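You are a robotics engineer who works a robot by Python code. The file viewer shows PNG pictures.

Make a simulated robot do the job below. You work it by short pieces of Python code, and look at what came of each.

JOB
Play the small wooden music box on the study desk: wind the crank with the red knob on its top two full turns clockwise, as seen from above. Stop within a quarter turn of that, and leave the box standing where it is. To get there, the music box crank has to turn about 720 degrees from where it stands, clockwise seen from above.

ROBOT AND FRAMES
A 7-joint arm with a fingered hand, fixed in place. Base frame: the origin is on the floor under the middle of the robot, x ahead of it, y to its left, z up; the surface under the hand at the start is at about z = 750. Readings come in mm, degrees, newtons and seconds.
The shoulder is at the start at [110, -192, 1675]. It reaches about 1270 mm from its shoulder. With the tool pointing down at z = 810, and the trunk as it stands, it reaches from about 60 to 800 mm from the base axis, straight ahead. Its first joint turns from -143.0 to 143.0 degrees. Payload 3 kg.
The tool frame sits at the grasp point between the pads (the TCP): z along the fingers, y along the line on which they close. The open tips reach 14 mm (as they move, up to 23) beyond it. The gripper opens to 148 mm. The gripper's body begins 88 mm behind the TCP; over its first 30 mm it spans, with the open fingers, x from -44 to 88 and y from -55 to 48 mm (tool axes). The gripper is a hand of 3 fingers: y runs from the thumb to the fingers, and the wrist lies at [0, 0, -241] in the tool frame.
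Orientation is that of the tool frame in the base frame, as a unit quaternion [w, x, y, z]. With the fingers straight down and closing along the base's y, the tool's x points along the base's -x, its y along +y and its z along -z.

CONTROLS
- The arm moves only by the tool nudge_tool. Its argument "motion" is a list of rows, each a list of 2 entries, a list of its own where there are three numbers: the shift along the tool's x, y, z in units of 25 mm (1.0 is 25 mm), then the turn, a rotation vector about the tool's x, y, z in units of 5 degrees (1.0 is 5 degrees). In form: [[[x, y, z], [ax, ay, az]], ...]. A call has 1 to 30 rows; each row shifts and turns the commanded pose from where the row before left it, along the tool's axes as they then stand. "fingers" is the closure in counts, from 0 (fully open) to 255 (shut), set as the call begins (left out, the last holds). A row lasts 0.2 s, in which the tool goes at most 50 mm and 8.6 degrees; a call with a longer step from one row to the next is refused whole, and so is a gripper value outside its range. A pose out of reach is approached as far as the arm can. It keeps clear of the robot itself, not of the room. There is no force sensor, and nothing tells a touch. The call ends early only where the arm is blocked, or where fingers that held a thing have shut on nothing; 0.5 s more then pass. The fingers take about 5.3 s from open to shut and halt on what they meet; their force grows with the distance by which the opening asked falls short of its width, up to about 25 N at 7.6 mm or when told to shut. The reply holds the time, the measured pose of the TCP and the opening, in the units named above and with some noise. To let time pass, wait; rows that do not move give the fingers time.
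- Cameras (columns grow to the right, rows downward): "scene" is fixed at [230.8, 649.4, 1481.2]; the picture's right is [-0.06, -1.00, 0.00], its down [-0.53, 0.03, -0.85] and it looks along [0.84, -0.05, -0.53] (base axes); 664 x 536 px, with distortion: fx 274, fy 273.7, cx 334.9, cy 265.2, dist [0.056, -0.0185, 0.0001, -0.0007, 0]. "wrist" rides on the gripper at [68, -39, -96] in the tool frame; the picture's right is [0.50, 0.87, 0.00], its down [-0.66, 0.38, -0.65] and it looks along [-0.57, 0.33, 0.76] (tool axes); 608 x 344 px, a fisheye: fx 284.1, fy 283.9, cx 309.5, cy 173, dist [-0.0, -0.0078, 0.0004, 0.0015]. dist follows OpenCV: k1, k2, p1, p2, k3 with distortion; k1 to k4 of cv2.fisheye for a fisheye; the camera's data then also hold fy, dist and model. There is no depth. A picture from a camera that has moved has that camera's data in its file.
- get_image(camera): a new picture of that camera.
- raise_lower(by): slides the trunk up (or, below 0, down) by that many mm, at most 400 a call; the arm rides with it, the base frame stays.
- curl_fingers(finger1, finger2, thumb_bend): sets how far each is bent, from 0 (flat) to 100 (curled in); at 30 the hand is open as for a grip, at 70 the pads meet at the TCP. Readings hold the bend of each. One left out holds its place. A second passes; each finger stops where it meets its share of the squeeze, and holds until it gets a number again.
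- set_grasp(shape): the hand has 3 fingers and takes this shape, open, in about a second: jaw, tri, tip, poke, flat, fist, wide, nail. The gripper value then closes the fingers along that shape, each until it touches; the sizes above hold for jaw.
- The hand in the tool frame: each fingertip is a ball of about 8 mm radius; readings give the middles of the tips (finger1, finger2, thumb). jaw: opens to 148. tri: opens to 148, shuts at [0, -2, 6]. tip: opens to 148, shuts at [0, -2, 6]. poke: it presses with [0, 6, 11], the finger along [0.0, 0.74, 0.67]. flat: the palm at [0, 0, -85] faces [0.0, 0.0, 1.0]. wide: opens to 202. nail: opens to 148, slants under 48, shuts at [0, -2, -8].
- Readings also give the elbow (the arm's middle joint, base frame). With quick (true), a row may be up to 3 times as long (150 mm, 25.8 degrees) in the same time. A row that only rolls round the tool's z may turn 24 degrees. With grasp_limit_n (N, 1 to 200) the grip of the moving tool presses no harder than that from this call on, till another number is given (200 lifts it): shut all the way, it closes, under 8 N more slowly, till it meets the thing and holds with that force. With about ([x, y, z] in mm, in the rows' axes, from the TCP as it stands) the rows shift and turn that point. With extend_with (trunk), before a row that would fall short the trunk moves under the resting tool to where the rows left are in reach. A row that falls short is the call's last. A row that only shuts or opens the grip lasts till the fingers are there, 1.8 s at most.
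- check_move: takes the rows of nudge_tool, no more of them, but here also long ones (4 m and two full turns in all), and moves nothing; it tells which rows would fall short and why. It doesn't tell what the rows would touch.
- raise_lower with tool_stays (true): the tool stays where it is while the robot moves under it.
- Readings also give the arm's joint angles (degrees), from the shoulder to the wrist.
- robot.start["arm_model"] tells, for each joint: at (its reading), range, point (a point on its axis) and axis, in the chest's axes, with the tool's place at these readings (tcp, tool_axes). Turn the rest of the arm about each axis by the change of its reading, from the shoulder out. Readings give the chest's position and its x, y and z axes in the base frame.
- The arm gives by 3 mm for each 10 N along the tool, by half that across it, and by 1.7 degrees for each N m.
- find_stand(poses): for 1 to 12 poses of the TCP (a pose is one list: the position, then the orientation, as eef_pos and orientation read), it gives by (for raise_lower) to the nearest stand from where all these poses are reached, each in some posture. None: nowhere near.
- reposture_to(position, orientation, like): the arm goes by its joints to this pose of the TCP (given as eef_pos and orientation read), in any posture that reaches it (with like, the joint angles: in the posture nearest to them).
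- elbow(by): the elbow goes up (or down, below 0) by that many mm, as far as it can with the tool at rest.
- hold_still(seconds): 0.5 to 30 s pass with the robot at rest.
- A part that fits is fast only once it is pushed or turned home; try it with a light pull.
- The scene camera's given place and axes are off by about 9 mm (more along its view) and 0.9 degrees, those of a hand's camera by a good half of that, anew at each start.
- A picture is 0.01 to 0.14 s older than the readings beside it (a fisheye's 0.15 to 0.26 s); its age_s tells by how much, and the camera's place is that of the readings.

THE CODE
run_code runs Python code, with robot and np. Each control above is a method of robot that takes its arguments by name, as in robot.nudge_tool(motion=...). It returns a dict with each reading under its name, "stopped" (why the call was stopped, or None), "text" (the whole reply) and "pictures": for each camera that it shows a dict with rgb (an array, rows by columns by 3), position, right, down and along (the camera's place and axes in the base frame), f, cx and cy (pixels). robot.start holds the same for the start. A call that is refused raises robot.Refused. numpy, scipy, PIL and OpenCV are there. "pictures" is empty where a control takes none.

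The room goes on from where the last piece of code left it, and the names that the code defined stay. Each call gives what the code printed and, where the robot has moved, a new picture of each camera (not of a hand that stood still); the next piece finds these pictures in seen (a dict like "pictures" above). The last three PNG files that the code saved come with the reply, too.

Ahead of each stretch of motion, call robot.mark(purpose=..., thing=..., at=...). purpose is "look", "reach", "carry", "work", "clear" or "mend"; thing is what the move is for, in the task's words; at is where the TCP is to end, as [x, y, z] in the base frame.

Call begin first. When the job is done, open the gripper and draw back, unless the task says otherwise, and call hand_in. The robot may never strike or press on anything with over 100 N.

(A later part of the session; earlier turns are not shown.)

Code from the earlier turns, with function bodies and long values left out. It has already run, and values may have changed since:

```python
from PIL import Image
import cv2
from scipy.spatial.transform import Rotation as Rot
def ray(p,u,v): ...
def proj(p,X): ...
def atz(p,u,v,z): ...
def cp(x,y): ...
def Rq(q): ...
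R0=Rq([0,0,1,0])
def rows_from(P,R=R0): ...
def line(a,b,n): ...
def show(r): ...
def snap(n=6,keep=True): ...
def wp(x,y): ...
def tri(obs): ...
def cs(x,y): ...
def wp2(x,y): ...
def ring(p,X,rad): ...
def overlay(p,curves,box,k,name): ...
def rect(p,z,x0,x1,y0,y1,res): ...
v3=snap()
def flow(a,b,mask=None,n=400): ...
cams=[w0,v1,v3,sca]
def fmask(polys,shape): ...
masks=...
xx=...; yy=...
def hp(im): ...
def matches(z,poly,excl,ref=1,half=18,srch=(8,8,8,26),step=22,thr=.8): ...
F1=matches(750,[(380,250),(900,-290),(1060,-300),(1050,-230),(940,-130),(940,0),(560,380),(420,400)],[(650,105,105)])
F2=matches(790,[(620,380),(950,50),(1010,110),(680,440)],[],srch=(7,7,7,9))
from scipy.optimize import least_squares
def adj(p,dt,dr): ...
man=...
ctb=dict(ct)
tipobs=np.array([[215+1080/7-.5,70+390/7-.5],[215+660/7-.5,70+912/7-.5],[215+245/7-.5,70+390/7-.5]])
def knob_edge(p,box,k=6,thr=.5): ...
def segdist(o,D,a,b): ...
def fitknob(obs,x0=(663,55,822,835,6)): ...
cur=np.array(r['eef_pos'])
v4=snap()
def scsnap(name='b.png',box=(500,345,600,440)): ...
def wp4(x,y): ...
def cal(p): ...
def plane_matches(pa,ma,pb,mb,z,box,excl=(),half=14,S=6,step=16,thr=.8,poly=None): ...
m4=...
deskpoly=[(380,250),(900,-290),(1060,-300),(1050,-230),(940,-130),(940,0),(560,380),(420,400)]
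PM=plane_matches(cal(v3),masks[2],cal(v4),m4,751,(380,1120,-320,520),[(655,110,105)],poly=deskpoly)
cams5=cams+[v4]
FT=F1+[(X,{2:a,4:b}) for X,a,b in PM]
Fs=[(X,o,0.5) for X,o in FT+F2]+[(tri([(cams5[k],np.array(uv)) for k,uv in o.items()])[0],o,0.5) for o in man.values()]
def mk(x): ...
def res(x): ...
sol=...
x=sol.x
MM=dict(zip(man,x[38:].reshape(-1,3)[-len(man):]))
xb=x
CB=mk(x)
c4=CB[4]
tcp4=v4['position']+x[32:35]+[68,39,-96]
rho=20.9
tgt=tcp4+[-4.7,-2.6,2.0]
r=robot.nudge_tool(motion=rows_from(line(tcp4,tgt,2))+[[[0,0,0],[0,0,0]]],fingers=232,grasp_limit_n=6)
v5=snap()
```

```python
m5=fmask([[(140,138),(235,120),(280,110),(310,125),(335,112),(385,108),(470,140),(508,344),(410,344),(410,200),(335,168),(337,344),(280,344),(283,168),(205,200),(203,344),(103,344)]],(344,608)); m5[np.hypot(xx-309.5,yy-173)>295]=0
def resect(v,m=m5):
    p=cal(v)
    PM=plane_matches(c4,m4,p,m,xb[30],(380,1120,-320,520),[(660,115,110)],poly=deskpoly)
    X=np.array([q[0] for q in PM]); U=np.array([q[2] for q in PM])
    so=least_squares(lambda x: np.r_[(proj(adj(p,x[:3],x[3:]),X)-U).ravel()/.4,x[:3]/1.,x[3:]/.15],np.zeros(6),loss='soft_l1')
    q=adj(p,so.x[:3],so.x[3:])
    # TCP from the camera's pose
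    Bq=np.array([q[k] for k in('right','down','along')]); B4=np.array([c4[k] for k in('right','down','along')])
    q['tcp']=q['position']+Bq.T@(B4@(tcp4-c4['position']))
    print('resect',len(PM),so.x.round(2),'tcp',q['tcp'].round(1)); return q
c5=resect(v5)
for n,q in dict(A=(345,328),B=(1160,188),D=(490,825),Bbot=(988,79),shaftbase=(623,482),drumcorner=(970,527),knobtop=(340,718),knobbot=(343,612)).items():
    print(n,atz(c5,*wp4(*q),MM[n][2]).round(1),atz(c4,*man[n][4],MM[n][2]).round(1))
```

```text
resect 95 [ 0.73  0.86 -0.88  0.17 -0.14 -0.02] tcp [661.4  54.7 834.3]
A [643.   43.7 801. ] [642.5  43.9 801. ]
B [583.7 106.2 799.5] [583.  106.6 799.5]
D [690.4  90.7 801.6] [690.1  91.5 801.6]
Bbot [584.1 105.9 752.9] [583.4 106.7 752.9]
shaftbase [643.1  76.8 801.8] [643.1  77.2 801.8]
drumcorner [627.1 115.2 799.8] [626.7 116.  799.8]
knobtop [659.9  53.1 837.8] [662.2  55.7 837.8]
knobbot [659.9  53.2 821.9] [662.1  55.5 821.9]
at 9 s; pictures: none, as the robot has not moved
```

```python
HUBV=np.array([643.1,77.1]); OFF=np.array([2.4,1.7]); HUB=HUBV+OFF; ZC=834.3; RC=29.5
A0=np.degrees(np.arctan2(55.6-77.1,662.15-643.1))
cur=c5['tcp'].copy(); ang=np.degrees(np.arctan2(*(cur[:2]-HUB)[::-1])); print(A0,ang,np.linalg.norm(cur[:2]-HUB))
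def wind(steps):
    global cur,ang
    P=[cur.copy()]; a=ang
    circ=lambda a: np.r_[HUB+RC*np.array([np.cos(np.radians(a)),np.sin(np.radians(a))]),ZC]
    e=cur-circ(ang)
    for i,st in enumerate(steps):
        a-=st; P.append(circ(a)+e*max(0,1-(i+1)/3))
    robot.mark(purpose='work',thing='music box crank with the red knob',at=P[-1].round(1).tolist())
    r=robot.nudge_tool(motion=rows_from(P)); show(r); cur=P[-1]; ang=a; print('aim',cur.round(1),ang); return r
r=wind([5]+[10]*11+[6,2,0])
v6=snap(); c6=resect(v6)
Image.fromarray(v6['rgb']).crop((180,20,440,220)).resize((1300,1000),Image.BICUBIC).save('a.png')
scsnap();
```

```text
-48.45756402328724 -56.5439725096328 28.893925325421996
{'stopped': None, 'time_s': 12.1, 'eef_pos': [615.1, 77.9, 835.1], 'orientation': [-0.002, 0.0, 1.0, 0.0], 'width': 13.5, 'bend': [67.0, 67.0, 67.0], 'fingertips': [[13.0, 7.0, 5.2], [-11.7, 6.5, 5.0], [-0.2, -14.2, 5.0]], 'joint angles': [4.4, 4.8, -26.9, 18.5, -51.7, -31.5, -81.3]}
aim [616.   78.6 834.3] -179.5439725096328
resect 84 [ 1.79  0.26  0.49  0.02 -0.02 -0.03] tcp [616.5  78.1 835.1]
at 12 s; pictures: scene, wrist, a.png, b.png
```

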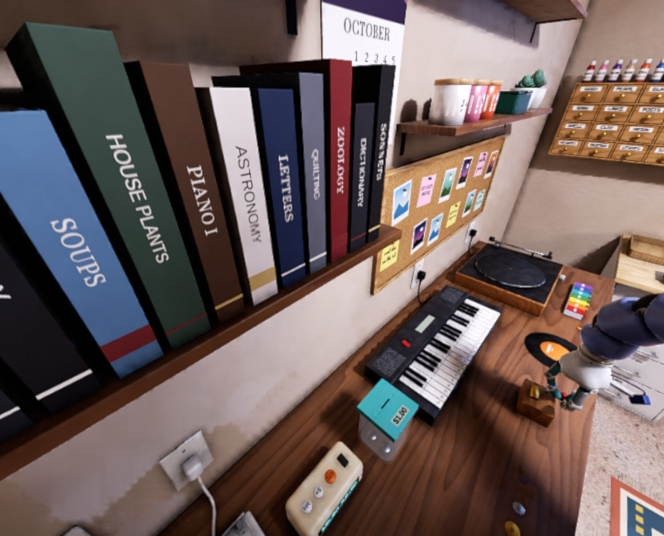

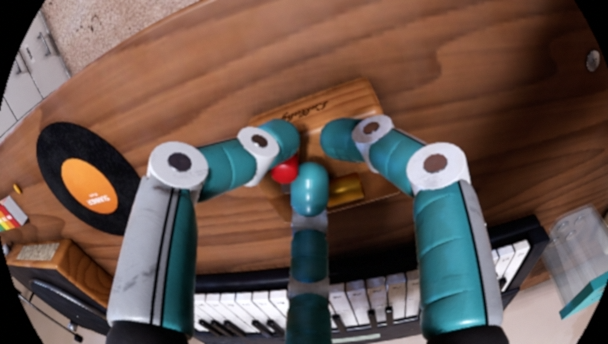

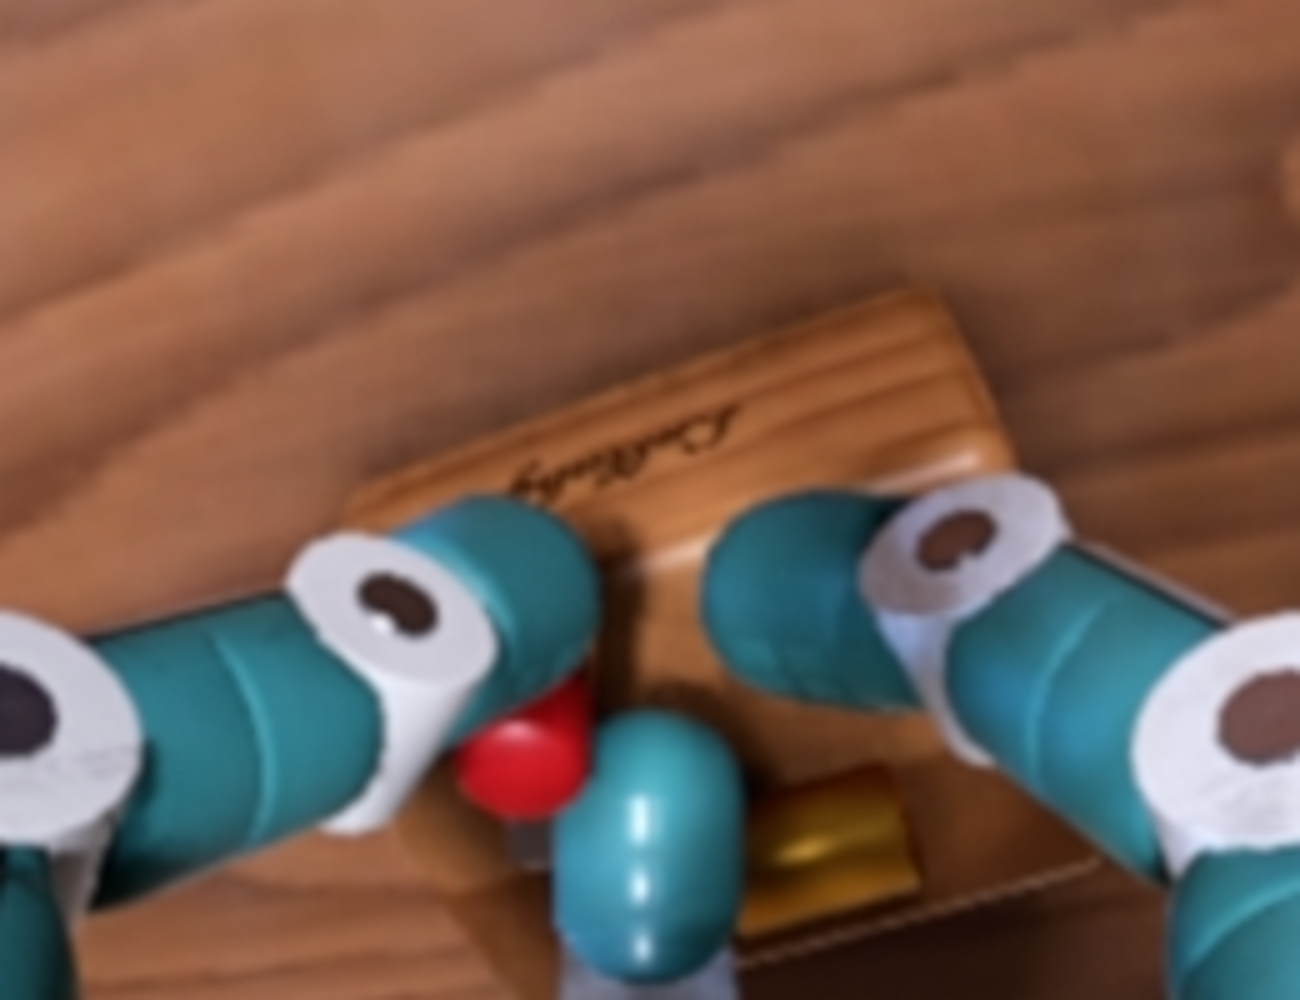

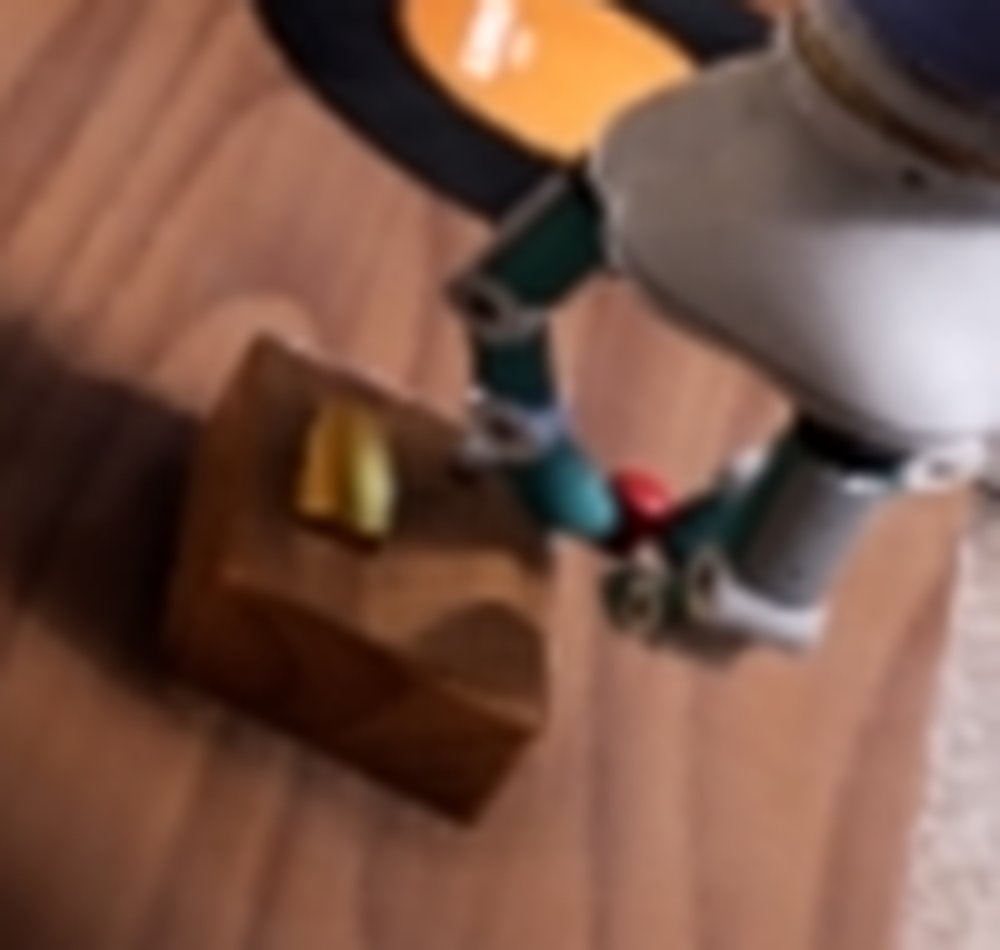

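```python
def wp6(x,y): return (180+x/5-.5,20+y/5-.5)
print('before: Abot',atz(c5,*wp4(352,200),752.9).round(1),'Bbot',atz(c5,*wp4(988,79),752.9).round(1))
print('now: Abot',atz(c6,*wp6(345,492),752.9).round(1),'Bbot',atz(c6,*wp6(930,280),752.9).round(1))
for n,q in dict(B=(1015,452),drumcorner=(890,765),knobtop=(523,760)).items(): print(n,atz(c6,*wp6(*q),MM[n][2]).round(1),MM[n].round(1))
scc=CB[3]
def sp(x,y): return (500+x/10-.5,345+y/10-.5)
for n,a,b,z in [('D',(331,358),(260,332),801),('C',(248,575),(220,578),801),('B',(562,754),(538,725),800),('Bbot',(487,855),(468,828),752.9),('Cbot',(188,662),(165,665),752.9),('knob',(605,365),(642,492),837.8)]:
    print(n,atz(scc,*sp(*a),z).round(1),atz(scc,*sp(*b),z).round(1))
L=[rect(p,z,560,720,20,180,.25) for z in (752.9,801) for p in (c5,c6)]
Image.fromarray(np.vstack([np.hstack(L[:2]),np.hstack(L[2:])])).save('a.png')
im=(np.clip(v6['rgb']/255.,0,1)**.6*255).astype(np.uint8)
Image.fromarray(im).crop((230,100,400,240)).resize((1360,1120),Image.BICUBIC).save('b.png')
```

```text
before: Abot [644.2  45.  752.9] Bbot [584.1 105.9 752.9]
now: Abot [658.6  50.7 752.9] Bbot [590.2 105.5 752.9]
B [591.1 107.8 799.5] [583.1 106.9 799.5]
drumcorner [633.  120.7 799.8] [626.6 115.9 799.8]
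knobtop [624.5  70.2 837.8] [662.1  55.5 837.8]
D [688.9  91.4 801. ] [697.4 105.2 801. ]
C [629.1 152.8 801. ] [628.5 160.3 801. ]
B [583.6 106.7 800. ] [590.5 107.4 800. ]
Bbot [585.1 105.4 752.9] [591.6 105.5 752.9]
Cbot [635.1 148.4 752.9] [634.4 154.9 752.9]
knob [659.4  54.4 837.8] [624.9  71.5 837.8]
at 12 s; pictures: a.png, b.png
```

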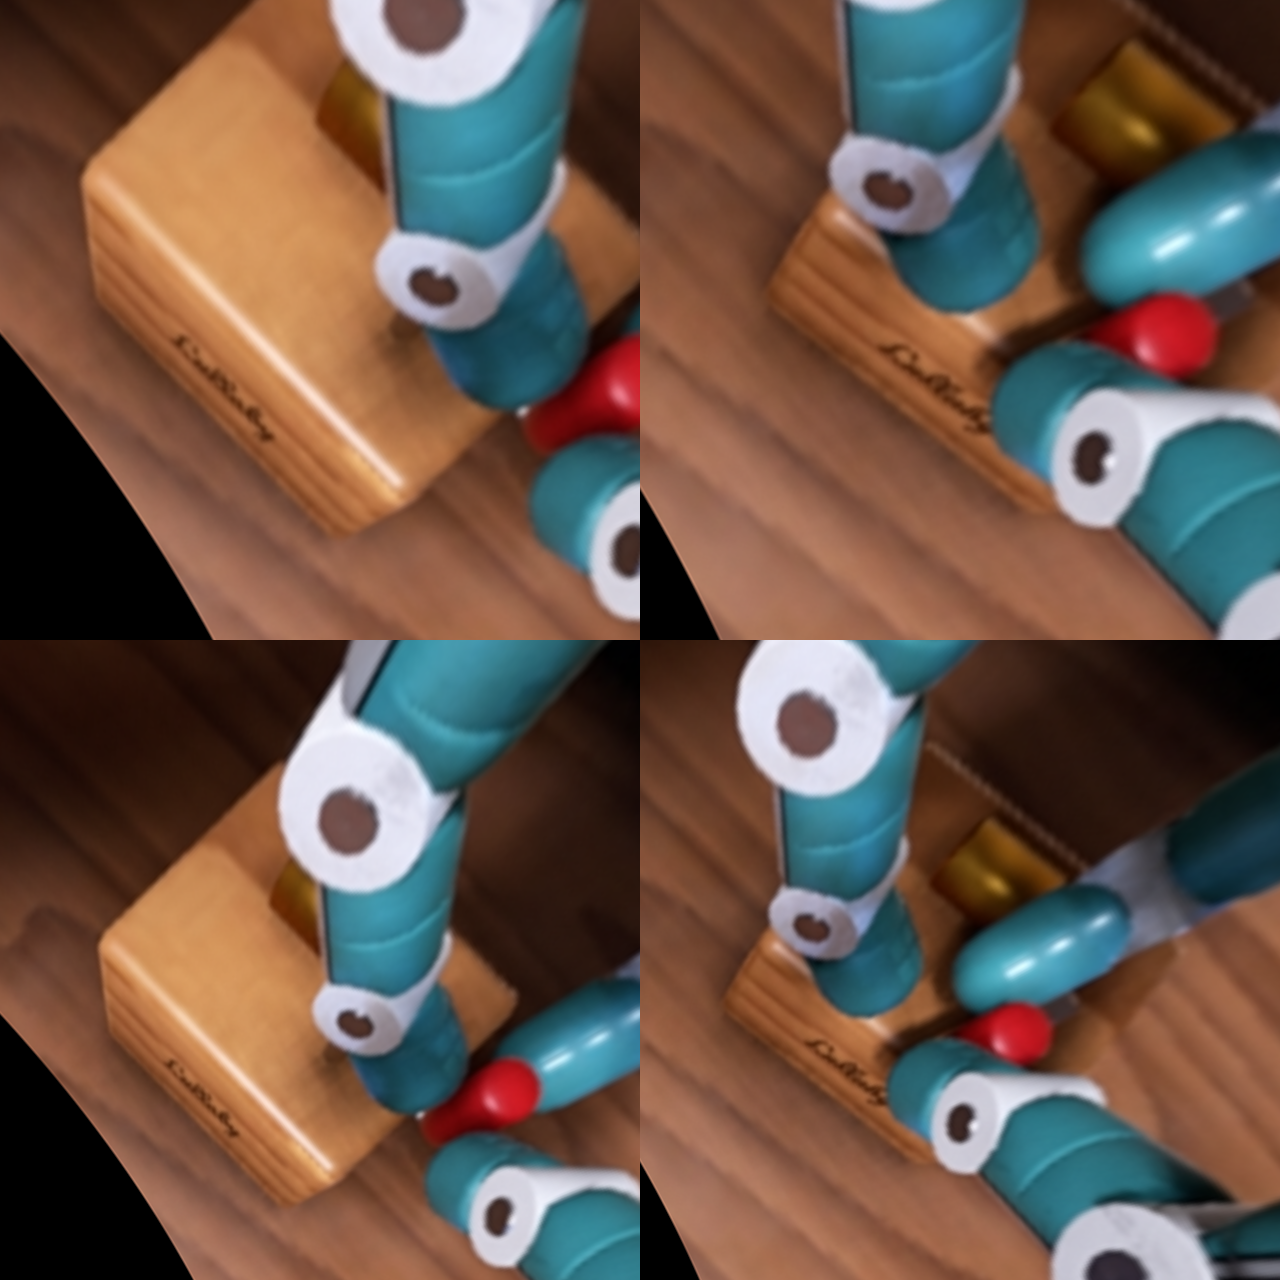

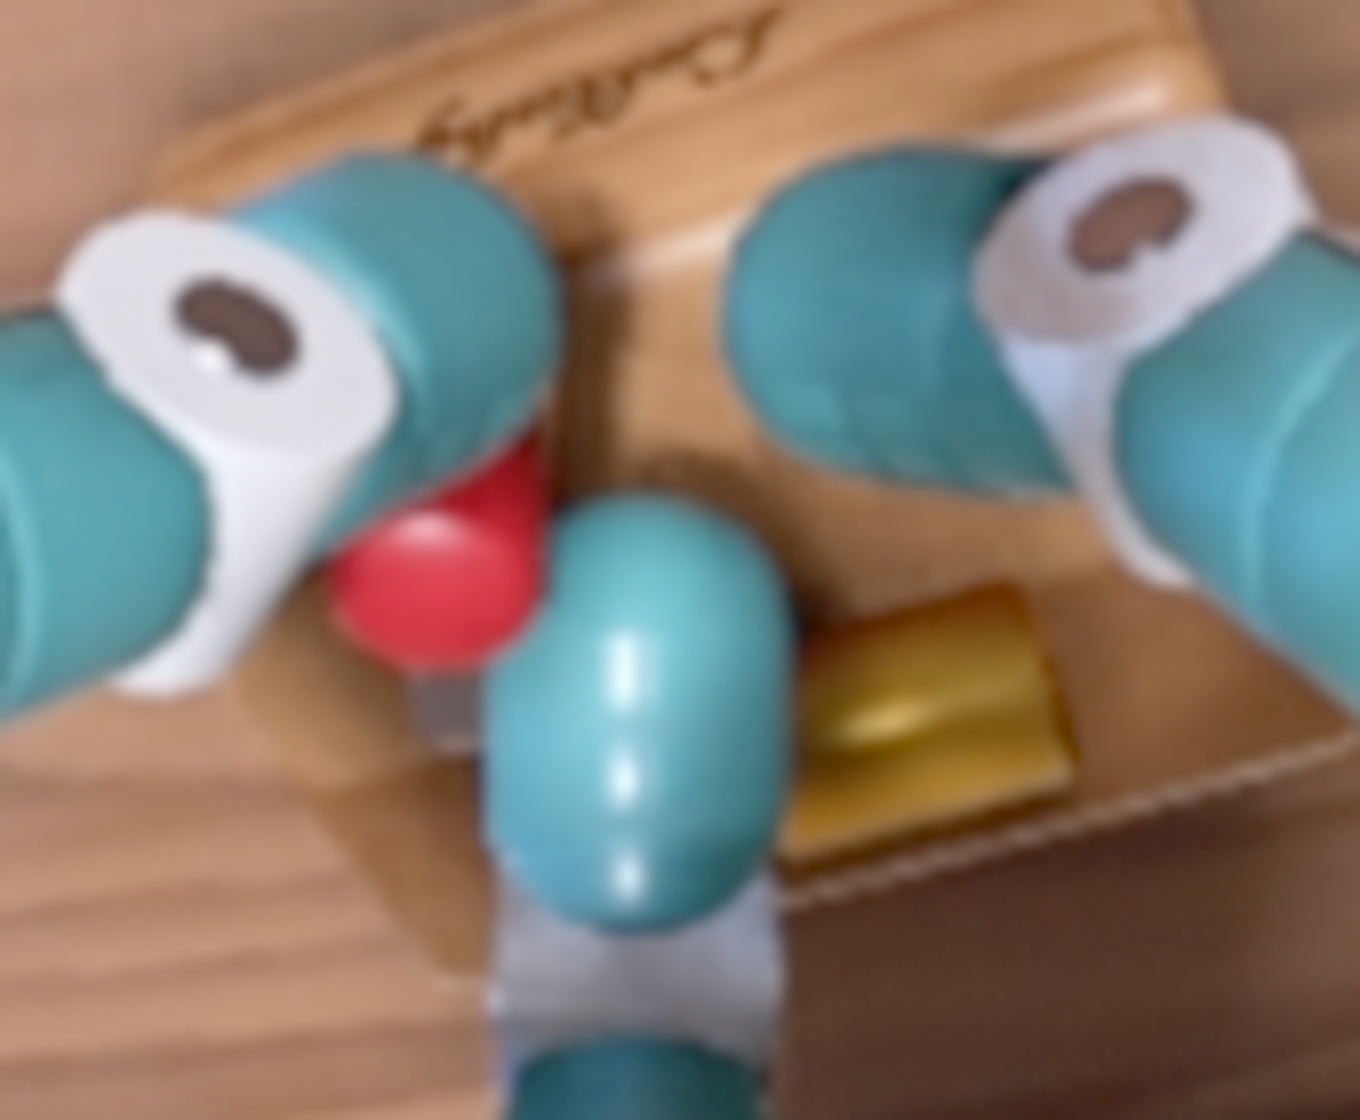

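```python
ZK=835.1
kn=atz(c6,*wp6(523,760),ZK); print(kn)
cur=c6['tcp'].copy(); tgt=np.r_[kn[:2]+[0,0],833.5]
robot.mark(purpose='mend',thing='red knob of the music box crank',at=tgt.round(1).tolist())
Z=[[[0,0,0],[0,0,0]]]
P=[cur+(tgt-cur)*f for f in (0,.03,.15,.45,.8,1)]
r=robot.nudge_tool(motion=rows_from(P)+Z,fingers=212); show(r)
v7=snap(); c7=resect(v7,m4)
Image.fromarray(v7['rgb']).crop((200,20,460,220)).resize((1300,1000),Image.BICUBIC).save('a.png')
scsnap();
```

```text
[626.59301662  71.0432044  835.1       ]
{'stopped': None, 'time_s': 14.1, 'eef_pos': [625.3, 71.1, 833.6], 'orientation': [-0.001, 0.001, 1.0, 0.0], 'width': 25.6, 'bend': [64.0, 63.0, 63.0], 'fingertips': [[18.9, 10.3, 6.3], [-17.8, 9.3, 6.2], [0.1, -20.7, 5.8]], 'joint angles': [7.5, 5.0, -27.5, 17.6, -52.4, -31.1, -81.3]}
resect 82 [-0.55  0.79  0.46 -0.04 -0.02 -0.04] tcp [626.5  72.1 833.7]
at 14 s; pictures: scene, wrist, a.png, b.png
```

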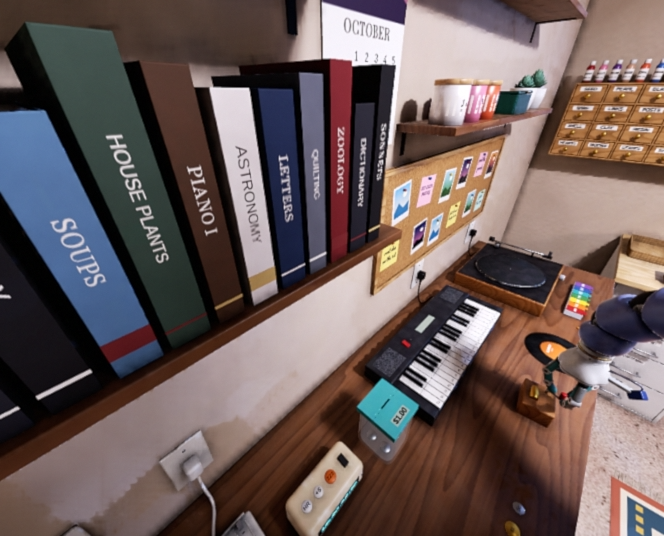

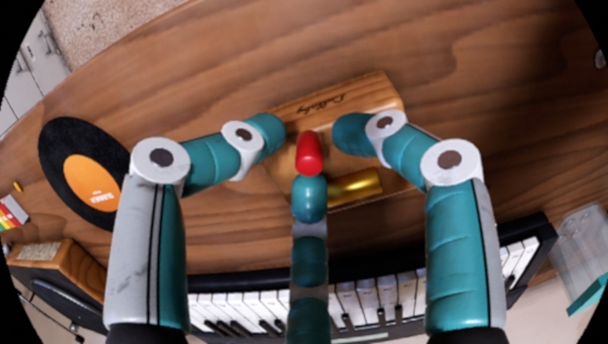

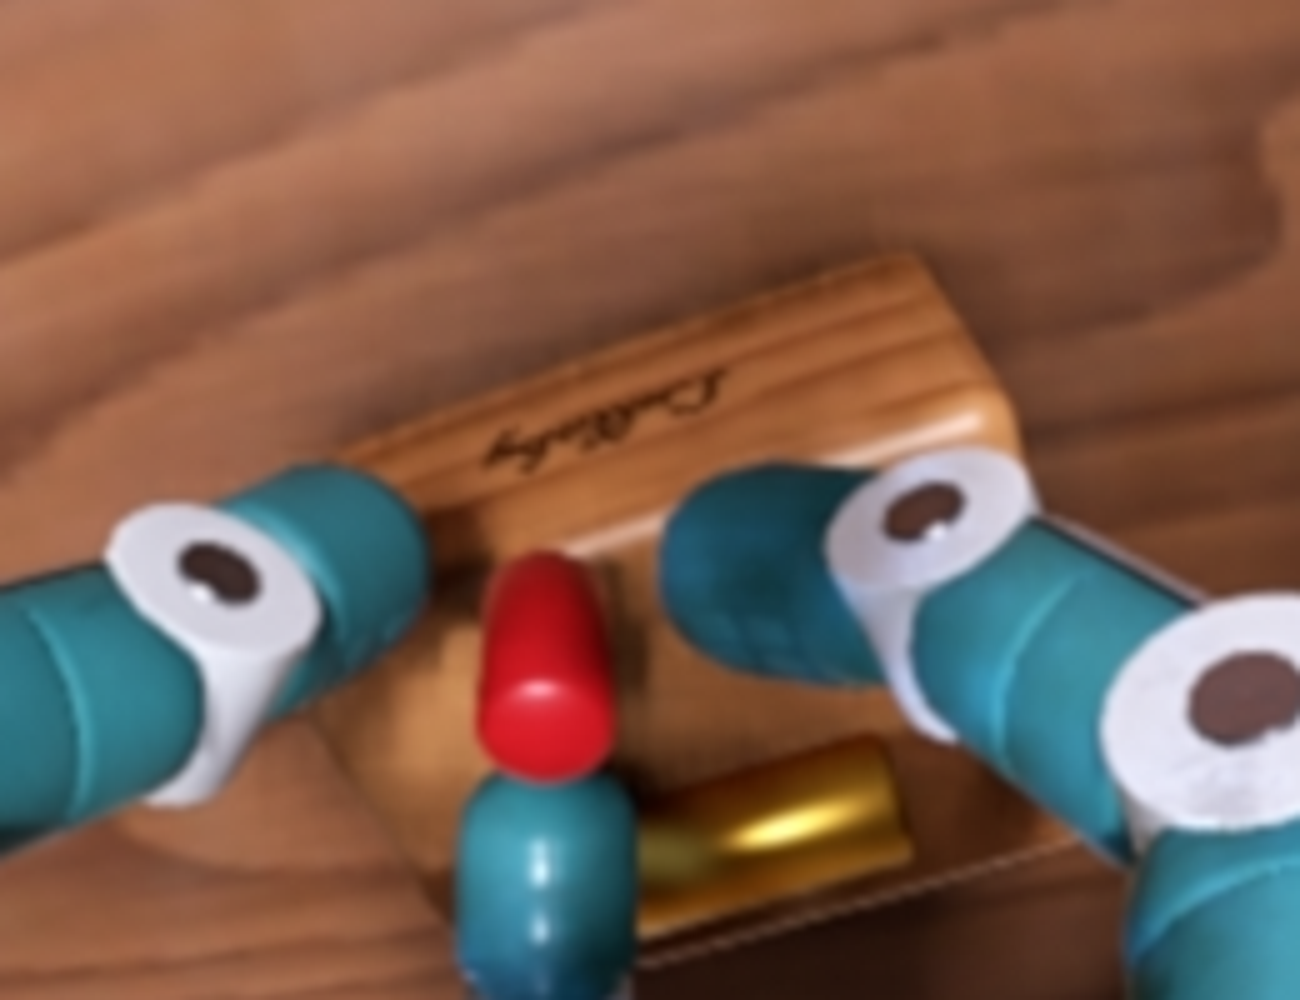

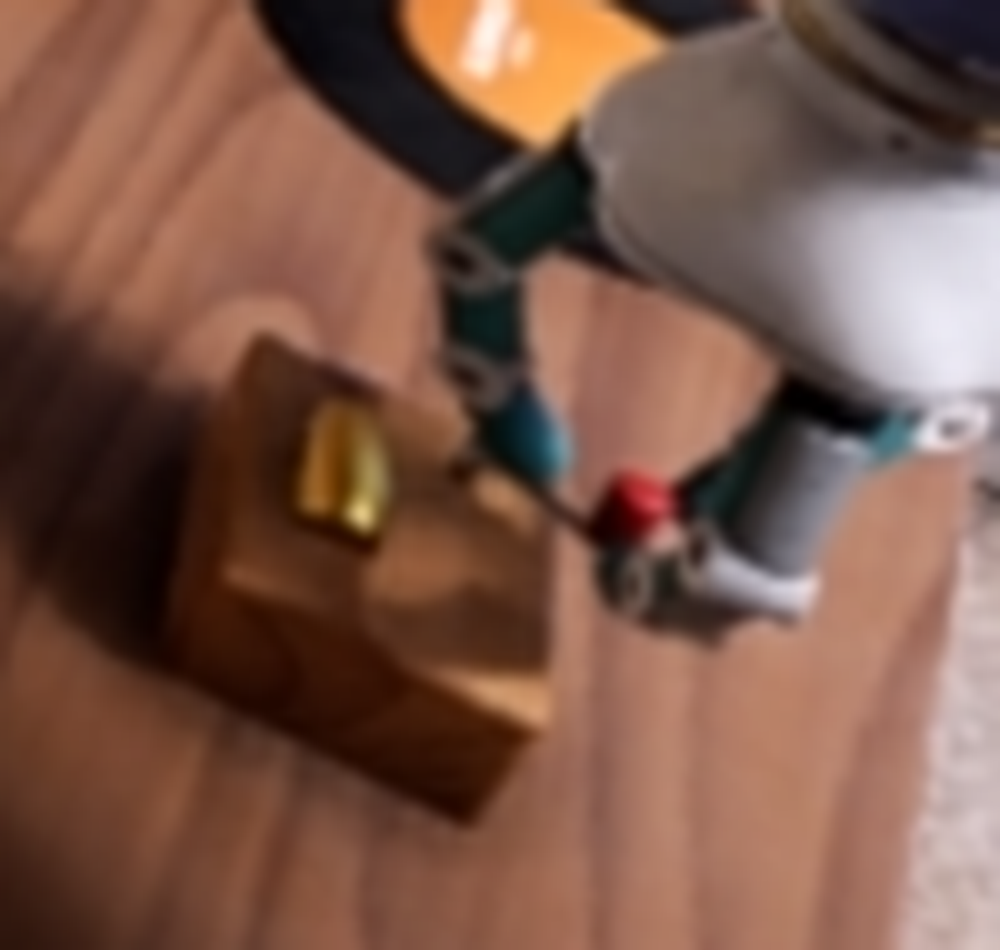

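```python
robot.mark(purpose='mend',thing='red knob of the music box crank',at=c7['tcp'].round(1).tolist())
r=robot.nudge_tool(motion=Z*2,fingers=255,grasp_limit_n=4); show(r)
v8=snap(); c8=resect(v8,m5)
Image.fromarray(v8['rgb']).crop((200,20,460,220)).resize((1300,1000),Image.BICUBIC).save('a.png')
sc8=scsnap();
```

```text
{'stopped': None, 'time_s': 15.6, 'eef_pos': [625.3, 71.1, 833.5], 'orientation': [-0.001, 0.0, 1.0, 0.001], 'width': 9.0, 'bend': [68.0, 68.0, 67.0], 'fingertips': [[10.1, 5.5, 6.0], [-9.4, 5.9, 6.1], [-0.4, -11.7, 5.8]], 'joint angles': [7.5, 5.0, -27.5, 17.6, -52.4, -31.1, -81.4]}
resect 83 [-0.23  1.34  0.62 -0.02 -0.03 -0.01] tcp [626.8  72.6 833.7]
at 16 s; pictures: scene, wrist, a.png, b.png
```

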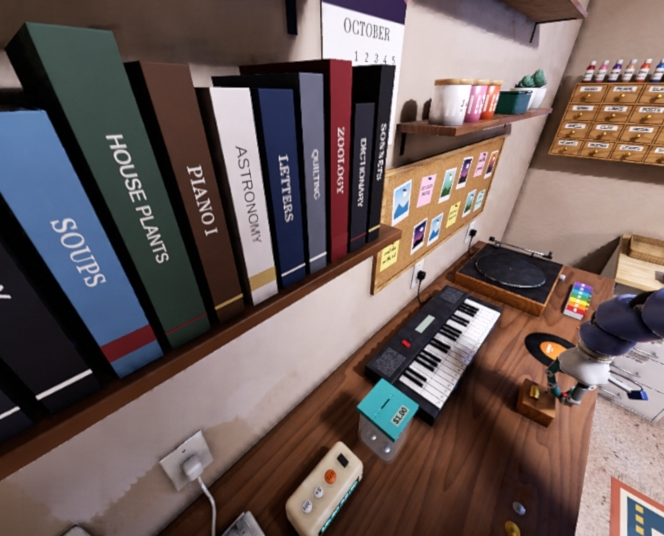

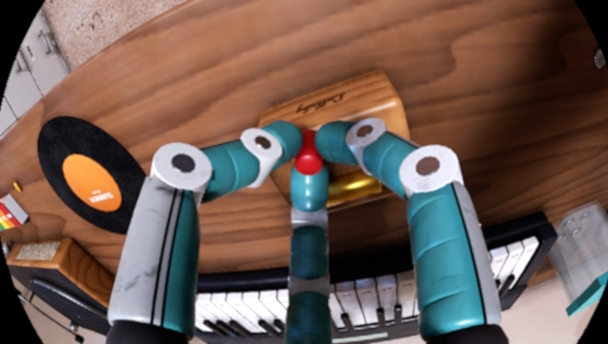

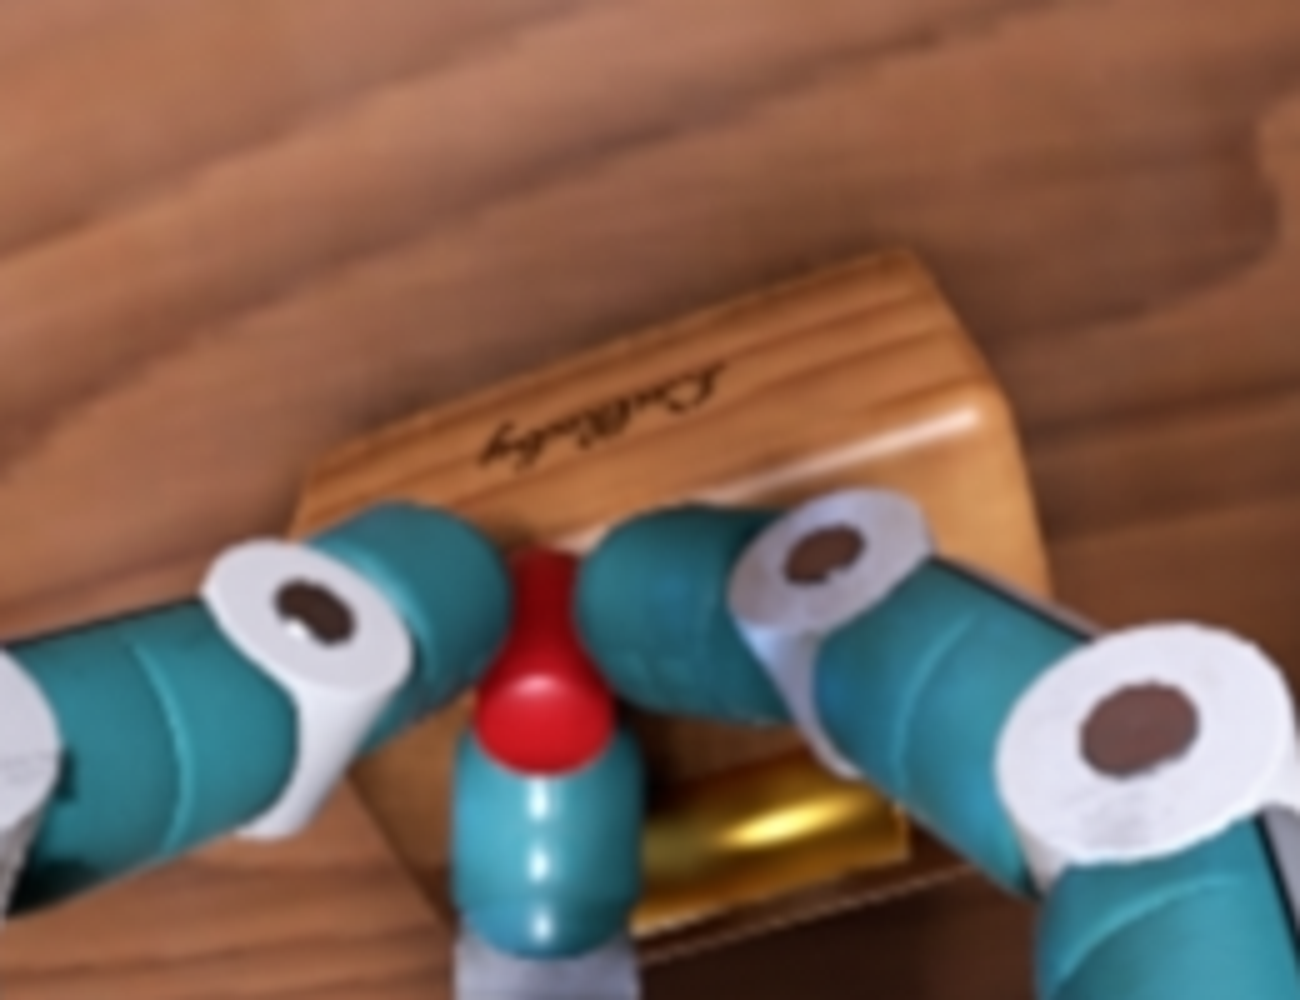

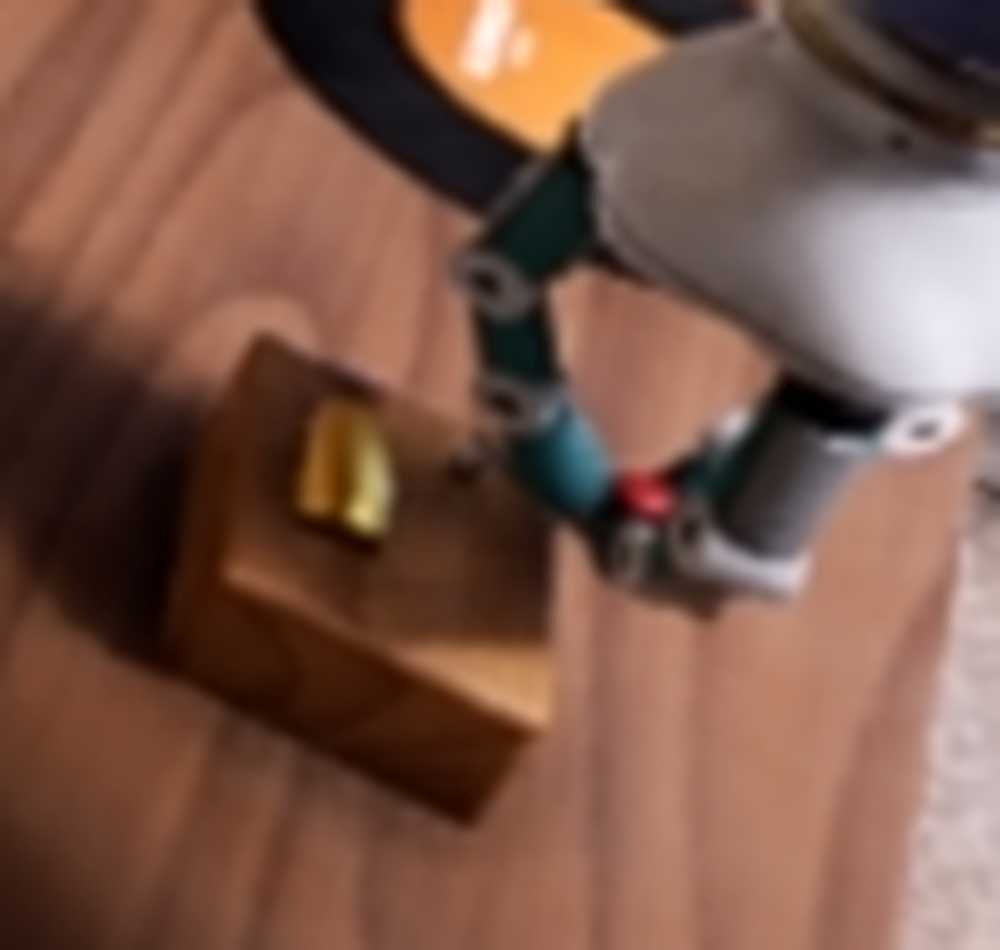

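```python
def wp8(x,y): return (200+x/5-.5,20+y/5-.5)
# front face plane of the box at the start
eL=(MM['A']-MM['B']); eL[2]=0; eL/=np.linalg.norm(eL); eN=np.array([-eL[1],eL[0],0]); print(eL,eN)
def onfront(c,uv):
    d=ray(c,*uv); return c['position']+d*((MM['B']-.5*eN-c['position'])@eN)/(d@eN)
ref={'L':onfront(c4,wp4(868,98)),'y':onfront(c4,wp4(593,153)),'Bbot':atz(c4,*wp4(1005,44),752.9),'Abot':atz(c4,*wp4(360,167),752.9),'drumcorner':atz(c4,*wp4(992,492),799.8),'B':atz(c4,*wp4(1182,140),799.5),'A':MM['A'],'D':MM['D'],'shaftbase':MM['shaftbase']}
print(ref)
def boxpose(c,obs):
    X=np.array([ref[k] for k in obs]); U=np.array(list(obs.values())); H=np.r_[HUBV,0]
    T=lambda x,X: Rot.from_euler('z',x[2],degrees=True).apply(X-H)+H+[x[0],x[1],0]
    so=least_squares(lambda x:(proj(c,T(x,X))-U).ravel(),np.zeros(3),loss='soft_l1')
    ctr=(MM['B']+MM['D'])/2
    print('hub',(HUBV+so.x[:2]).round(1),'yaw',so.x[2].round(1),'centre shift',(T(so.x,ctr)-ctr).round(1),'res',so.fun.round(1)); return so.x
bp=boxpose(c8,{k:wp8(*q) for k,q in dict(L=(728,362),y=(478,463),Bbot=(912,245),Abot=(318,455),drumcorner=(875,728),B=(1007,392)).items()})
for z in (834,835.1,836,837.8):
    k8=atz(c8,*wp8(545,710),z); d=k8[:2]-HUBV-bp[:2]; k4=atz(c4,*wp4(355,705),z)[:2]-HUBV
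    print(z,k8.round(1),np.linalg.norm(d).round(2),np.degrees(np.arctan2(d[1],d[0])).round(1),'start',np.linalg.norm(k4).round(2),np.degrees(np.arctan2(k4[1],k4[0])).round(1))
```

```text
[ 0.6885545 -0.7251846  0.       ] [0.7251846 0.6885545 0.       ]
{'L': array([600.93448017,  87.39472993, 772.91162613]), 'y': array([623.70085009,  63.41722207, 777.20251862]), 'Bbot': array([583.43264133, 106.67895219, 752.9       ]), 'Abot': array([644.00414582,  45.83153663, 752.9       ]), 'drumcorner': array([626.72700472, 115.9416639 , 799.8       ]), 'B': array([582.99286643, 106.61233021, 799.5       ]), 'A': array([642.66121242,  44.17435483, 800.9520371 ]), 'D': array([690.33957096,  90.87962168, 801.61671018]), 'shaftbase': array([643.26522759,  77.31896848, 801.7718608 ])}
hub [653.5  83.3] yaw 6.6 centre shift [7.9 5.3 0. ] res [ 1.7 -0.5  0.  -0.6 -0.7  0.4  0.1  0.5 -0.  -0.1 -0.4  0.2]
834 [626.6  72.1 834. ] 29.14 -157.4 start 29.46 -42.8
835.1 [625.8  71.7 835.1] 29.98 -157.2 start 29.21 -44.4
836 [625.2  71.4 836. ] 30.68 -157.1 start 29.02 -45.7
837.8 [624.   70.7 837.8] 32.06 -156.8 start 28.69 -48.3
at 16 s; pictures: none, as the robot has not moved
```

```python
ZK=834.3; A0=-44.0
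cur=c8['tcp'].copy(); HUB=np.array([653.9,83.9]); RC=29.6; ZC=833.6
ang=np.degrees(np.arctan2(*(cur[:2]-HUB)[::-1])); print(ang)
r=wind([4,8,10,10,10,10,6,2,0])
v9=snap(); c9=resect(v9)
Image.fromarray(v9['rgb']).crop((180,20,440,220)).resize((1300,1000),Image.BICUBIC).save('a.png')
sc9=scsnap();
```

```text
-157.37622975516993
{'stopped': None, 'time_s': 18.0, 'eef_pos': [629.9, 99.6, 833.2], 'orientation': [-0.001, 0.001, 1.0, 0.001], 'width': 8.8, 'bend': [68.0, 68.0, 67.0], 'fingertips': [[10.1, 5.5, 6.0], [-9.4, 5.9, 6.1], [0.0, -12.9, 5.8]], 'joint angles': [7.6, 5.9, -27.6, 15.9, -51.5, -30.7, -76.2]}
aim [630.4 101.9 833.6] -217.37622975516993
resect 68 [ 0.11 -0.47 -0.52 -0.03 -0.1  -0.06] tcp [630.8 100.8 833.8]
at 18 s; pictures: scene, wrist, a.png, b.png
```

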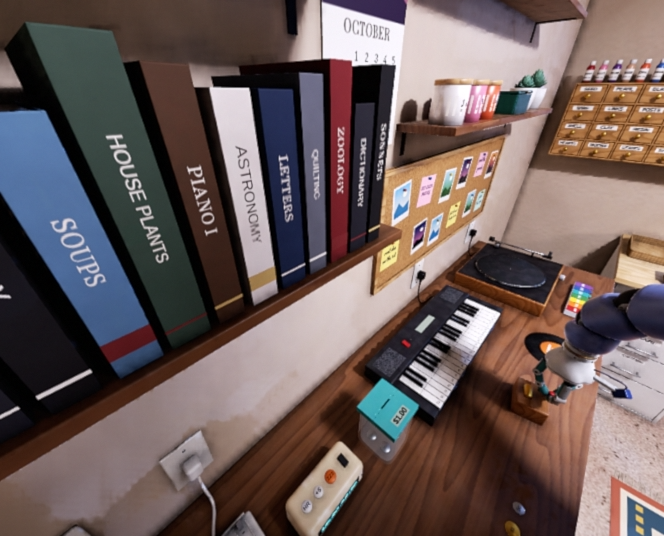

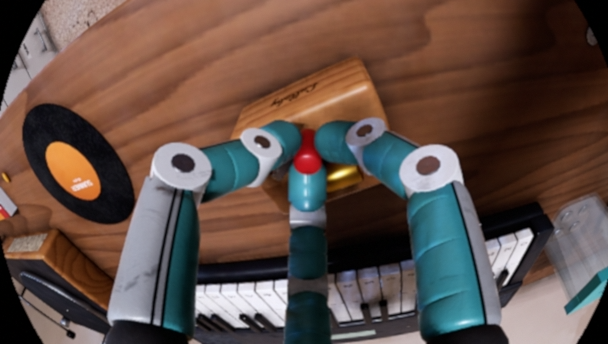

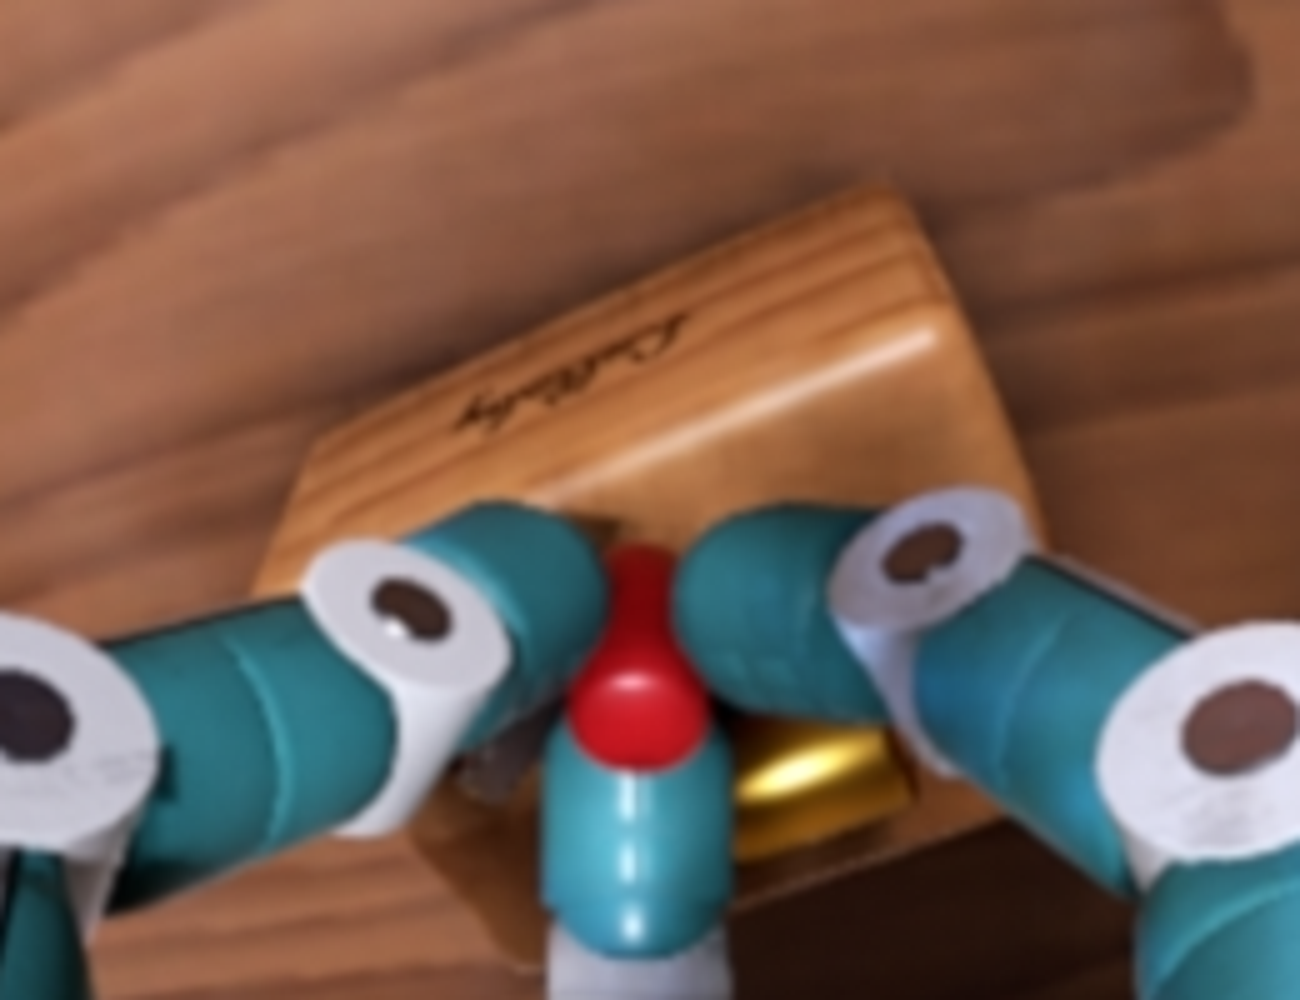

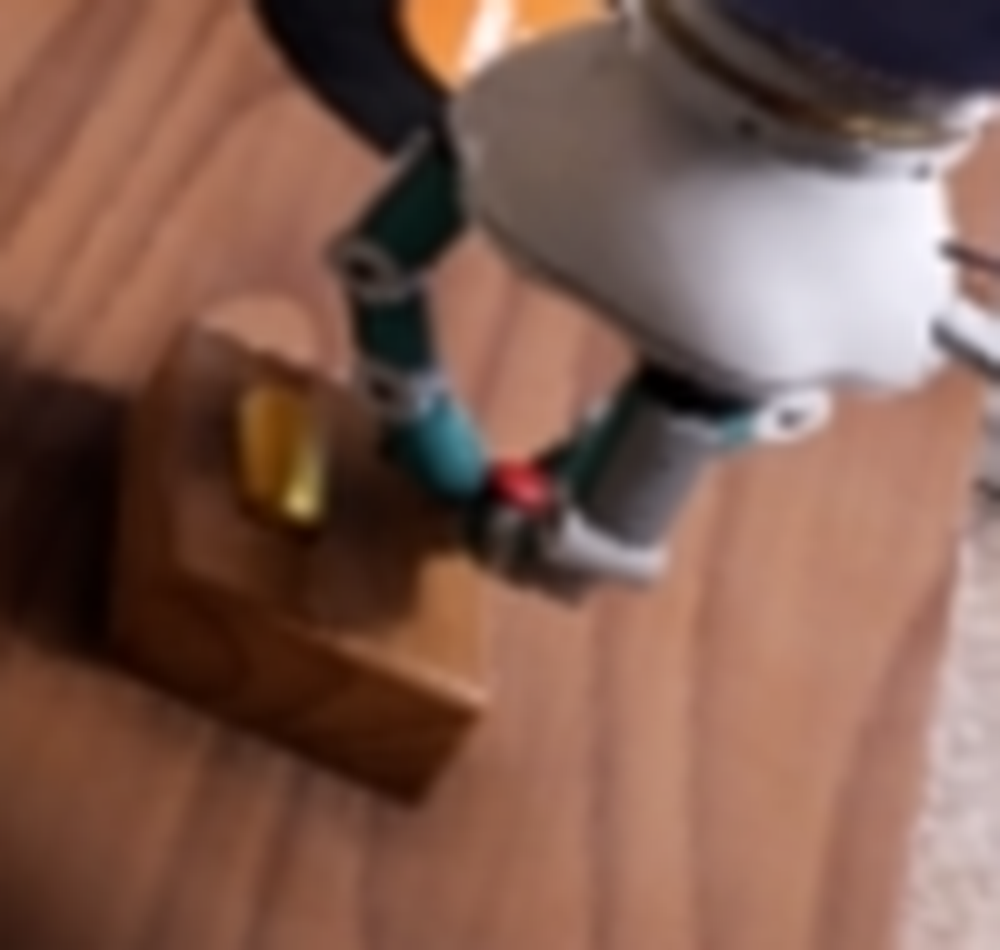

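```python
bp=boxpose(c9,{k:wp6(*q) for k,q in dict(L=(692,313),y=(453,428),Bbot=(890,177),Abot=(318,438),B=(962,305)).items()})
def crank(c,uv,bp):
    k=atz(c,*uv,ZK); d=k[:2]-HUBV-bp[:2]; a=np.degrees(np.arctan2(d[1],d[0]))
    print('knob',k.round(1),'R',np.linalg.norm(d).round(2),'angle',a.round(1),'wound mod 360',((A0-(a-bp[2]))%360).round(1))
crank(c9,wp6(638,708),bp)
print(atz(c9,*wp6(492,772),812))
for n,b,z in [('D',(195,318),801),('C',(180,565),801),('B',(485,703),800),('Bbot',(415,805),752.9),('Cbot',(112,645),752.9)]:
    print(n,atz(scc,*sp(*b),z).round(1))
```

```text
hub [659.4  97.3] yaw 10.5 centre shift [12.4 18.6  0. ] res [ 2.6 -1.8 -0.2 -0.3 -0.2  0.3  0.1  0.5 -0.8  0.4]
knob [630.4  99.6 834.3] R 29.09 angle 175.4 wound mod 360 151.2
[661.13711912  98.05415151 812.        ]
D [702.2 120.  801. ]
C [632.2 168.1 801. ]
B [596.1 116.2 800. ]
Bbot [597.5 114.7 752.9]
Cbot [640.1 165.4 752.9]
at 18 s; pictures: none, as the robot has not moved
```

```python
def RY(yaw): return Rot.from_euler('z',yaw,degrees=True)*R0
def rows_yaw(P,Y):
    return [[(RY(Y[i]).inv().apply(np.array(P[i+1])-P[i])/25).tolist(),[0,0,float(-(Y[i+1]-Y[i])/5)]] for i in range(len(P)-1)]
yaw=0.
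def cal(p):
    Rz=Rot.from_euler('z',yaw,degrees=True); return adj(p,Rz.apply(xb[:3]),Rz.apply(xb[3:6]))
cur=c9['tcp'].copy(); tgt=np.r_[cur[:2]+[-15.2,-13.5],833.5]
robot.mark(purpose='mend',thing='music box, back to its place',at=tgt.round(1).tolist())
f=[0,0,0,.03,.1,.22,.38,.55,.72,.86,.96,1,1]; g=[0,0,0,.12,.3,.48,.62,.74,.85,.93,.98,1,1]
r=robot.nudge_tool(motion=rows_yaw([cur+(tgt-cur)*a for a in f],[-20*a for a in g]),fingers=255,grasp_limit_n=10); show(r); yaw=-20.
v10=snap(); c10=resect(v10)
Image.fromarray(v10['rgb']).crop((180,20,440,220)).resize((1300,1000),Image.BICUBIC).save('a.png')
sc10=scsnap();
```

```text
{'stopped': None, 'time_s': 20.9, 'eef_pos': [613.4, 86.2, 834.1], 'orientation': [0.0, 0.173, 0.985, 0.002], 'width': 10.5, 'bend': [68.0, 69.0, 67.0], 'fingertips': [[11.2, 5.0, 4.9], [-9.4, 6.2, 4.5], [-0.1, -11.6, 4.4]], 'joint angles': [5.8, 4.7, -27.8, 17.8, -52.9, -31.0, -60.3]}
resect 34 [ 1.19  0.26 -0.22 -0.2  -0.01  0.  ] tcp [615.6  88.7 833.2]
at 21 s; pictures: scene, wrist, a.png, b.png
```

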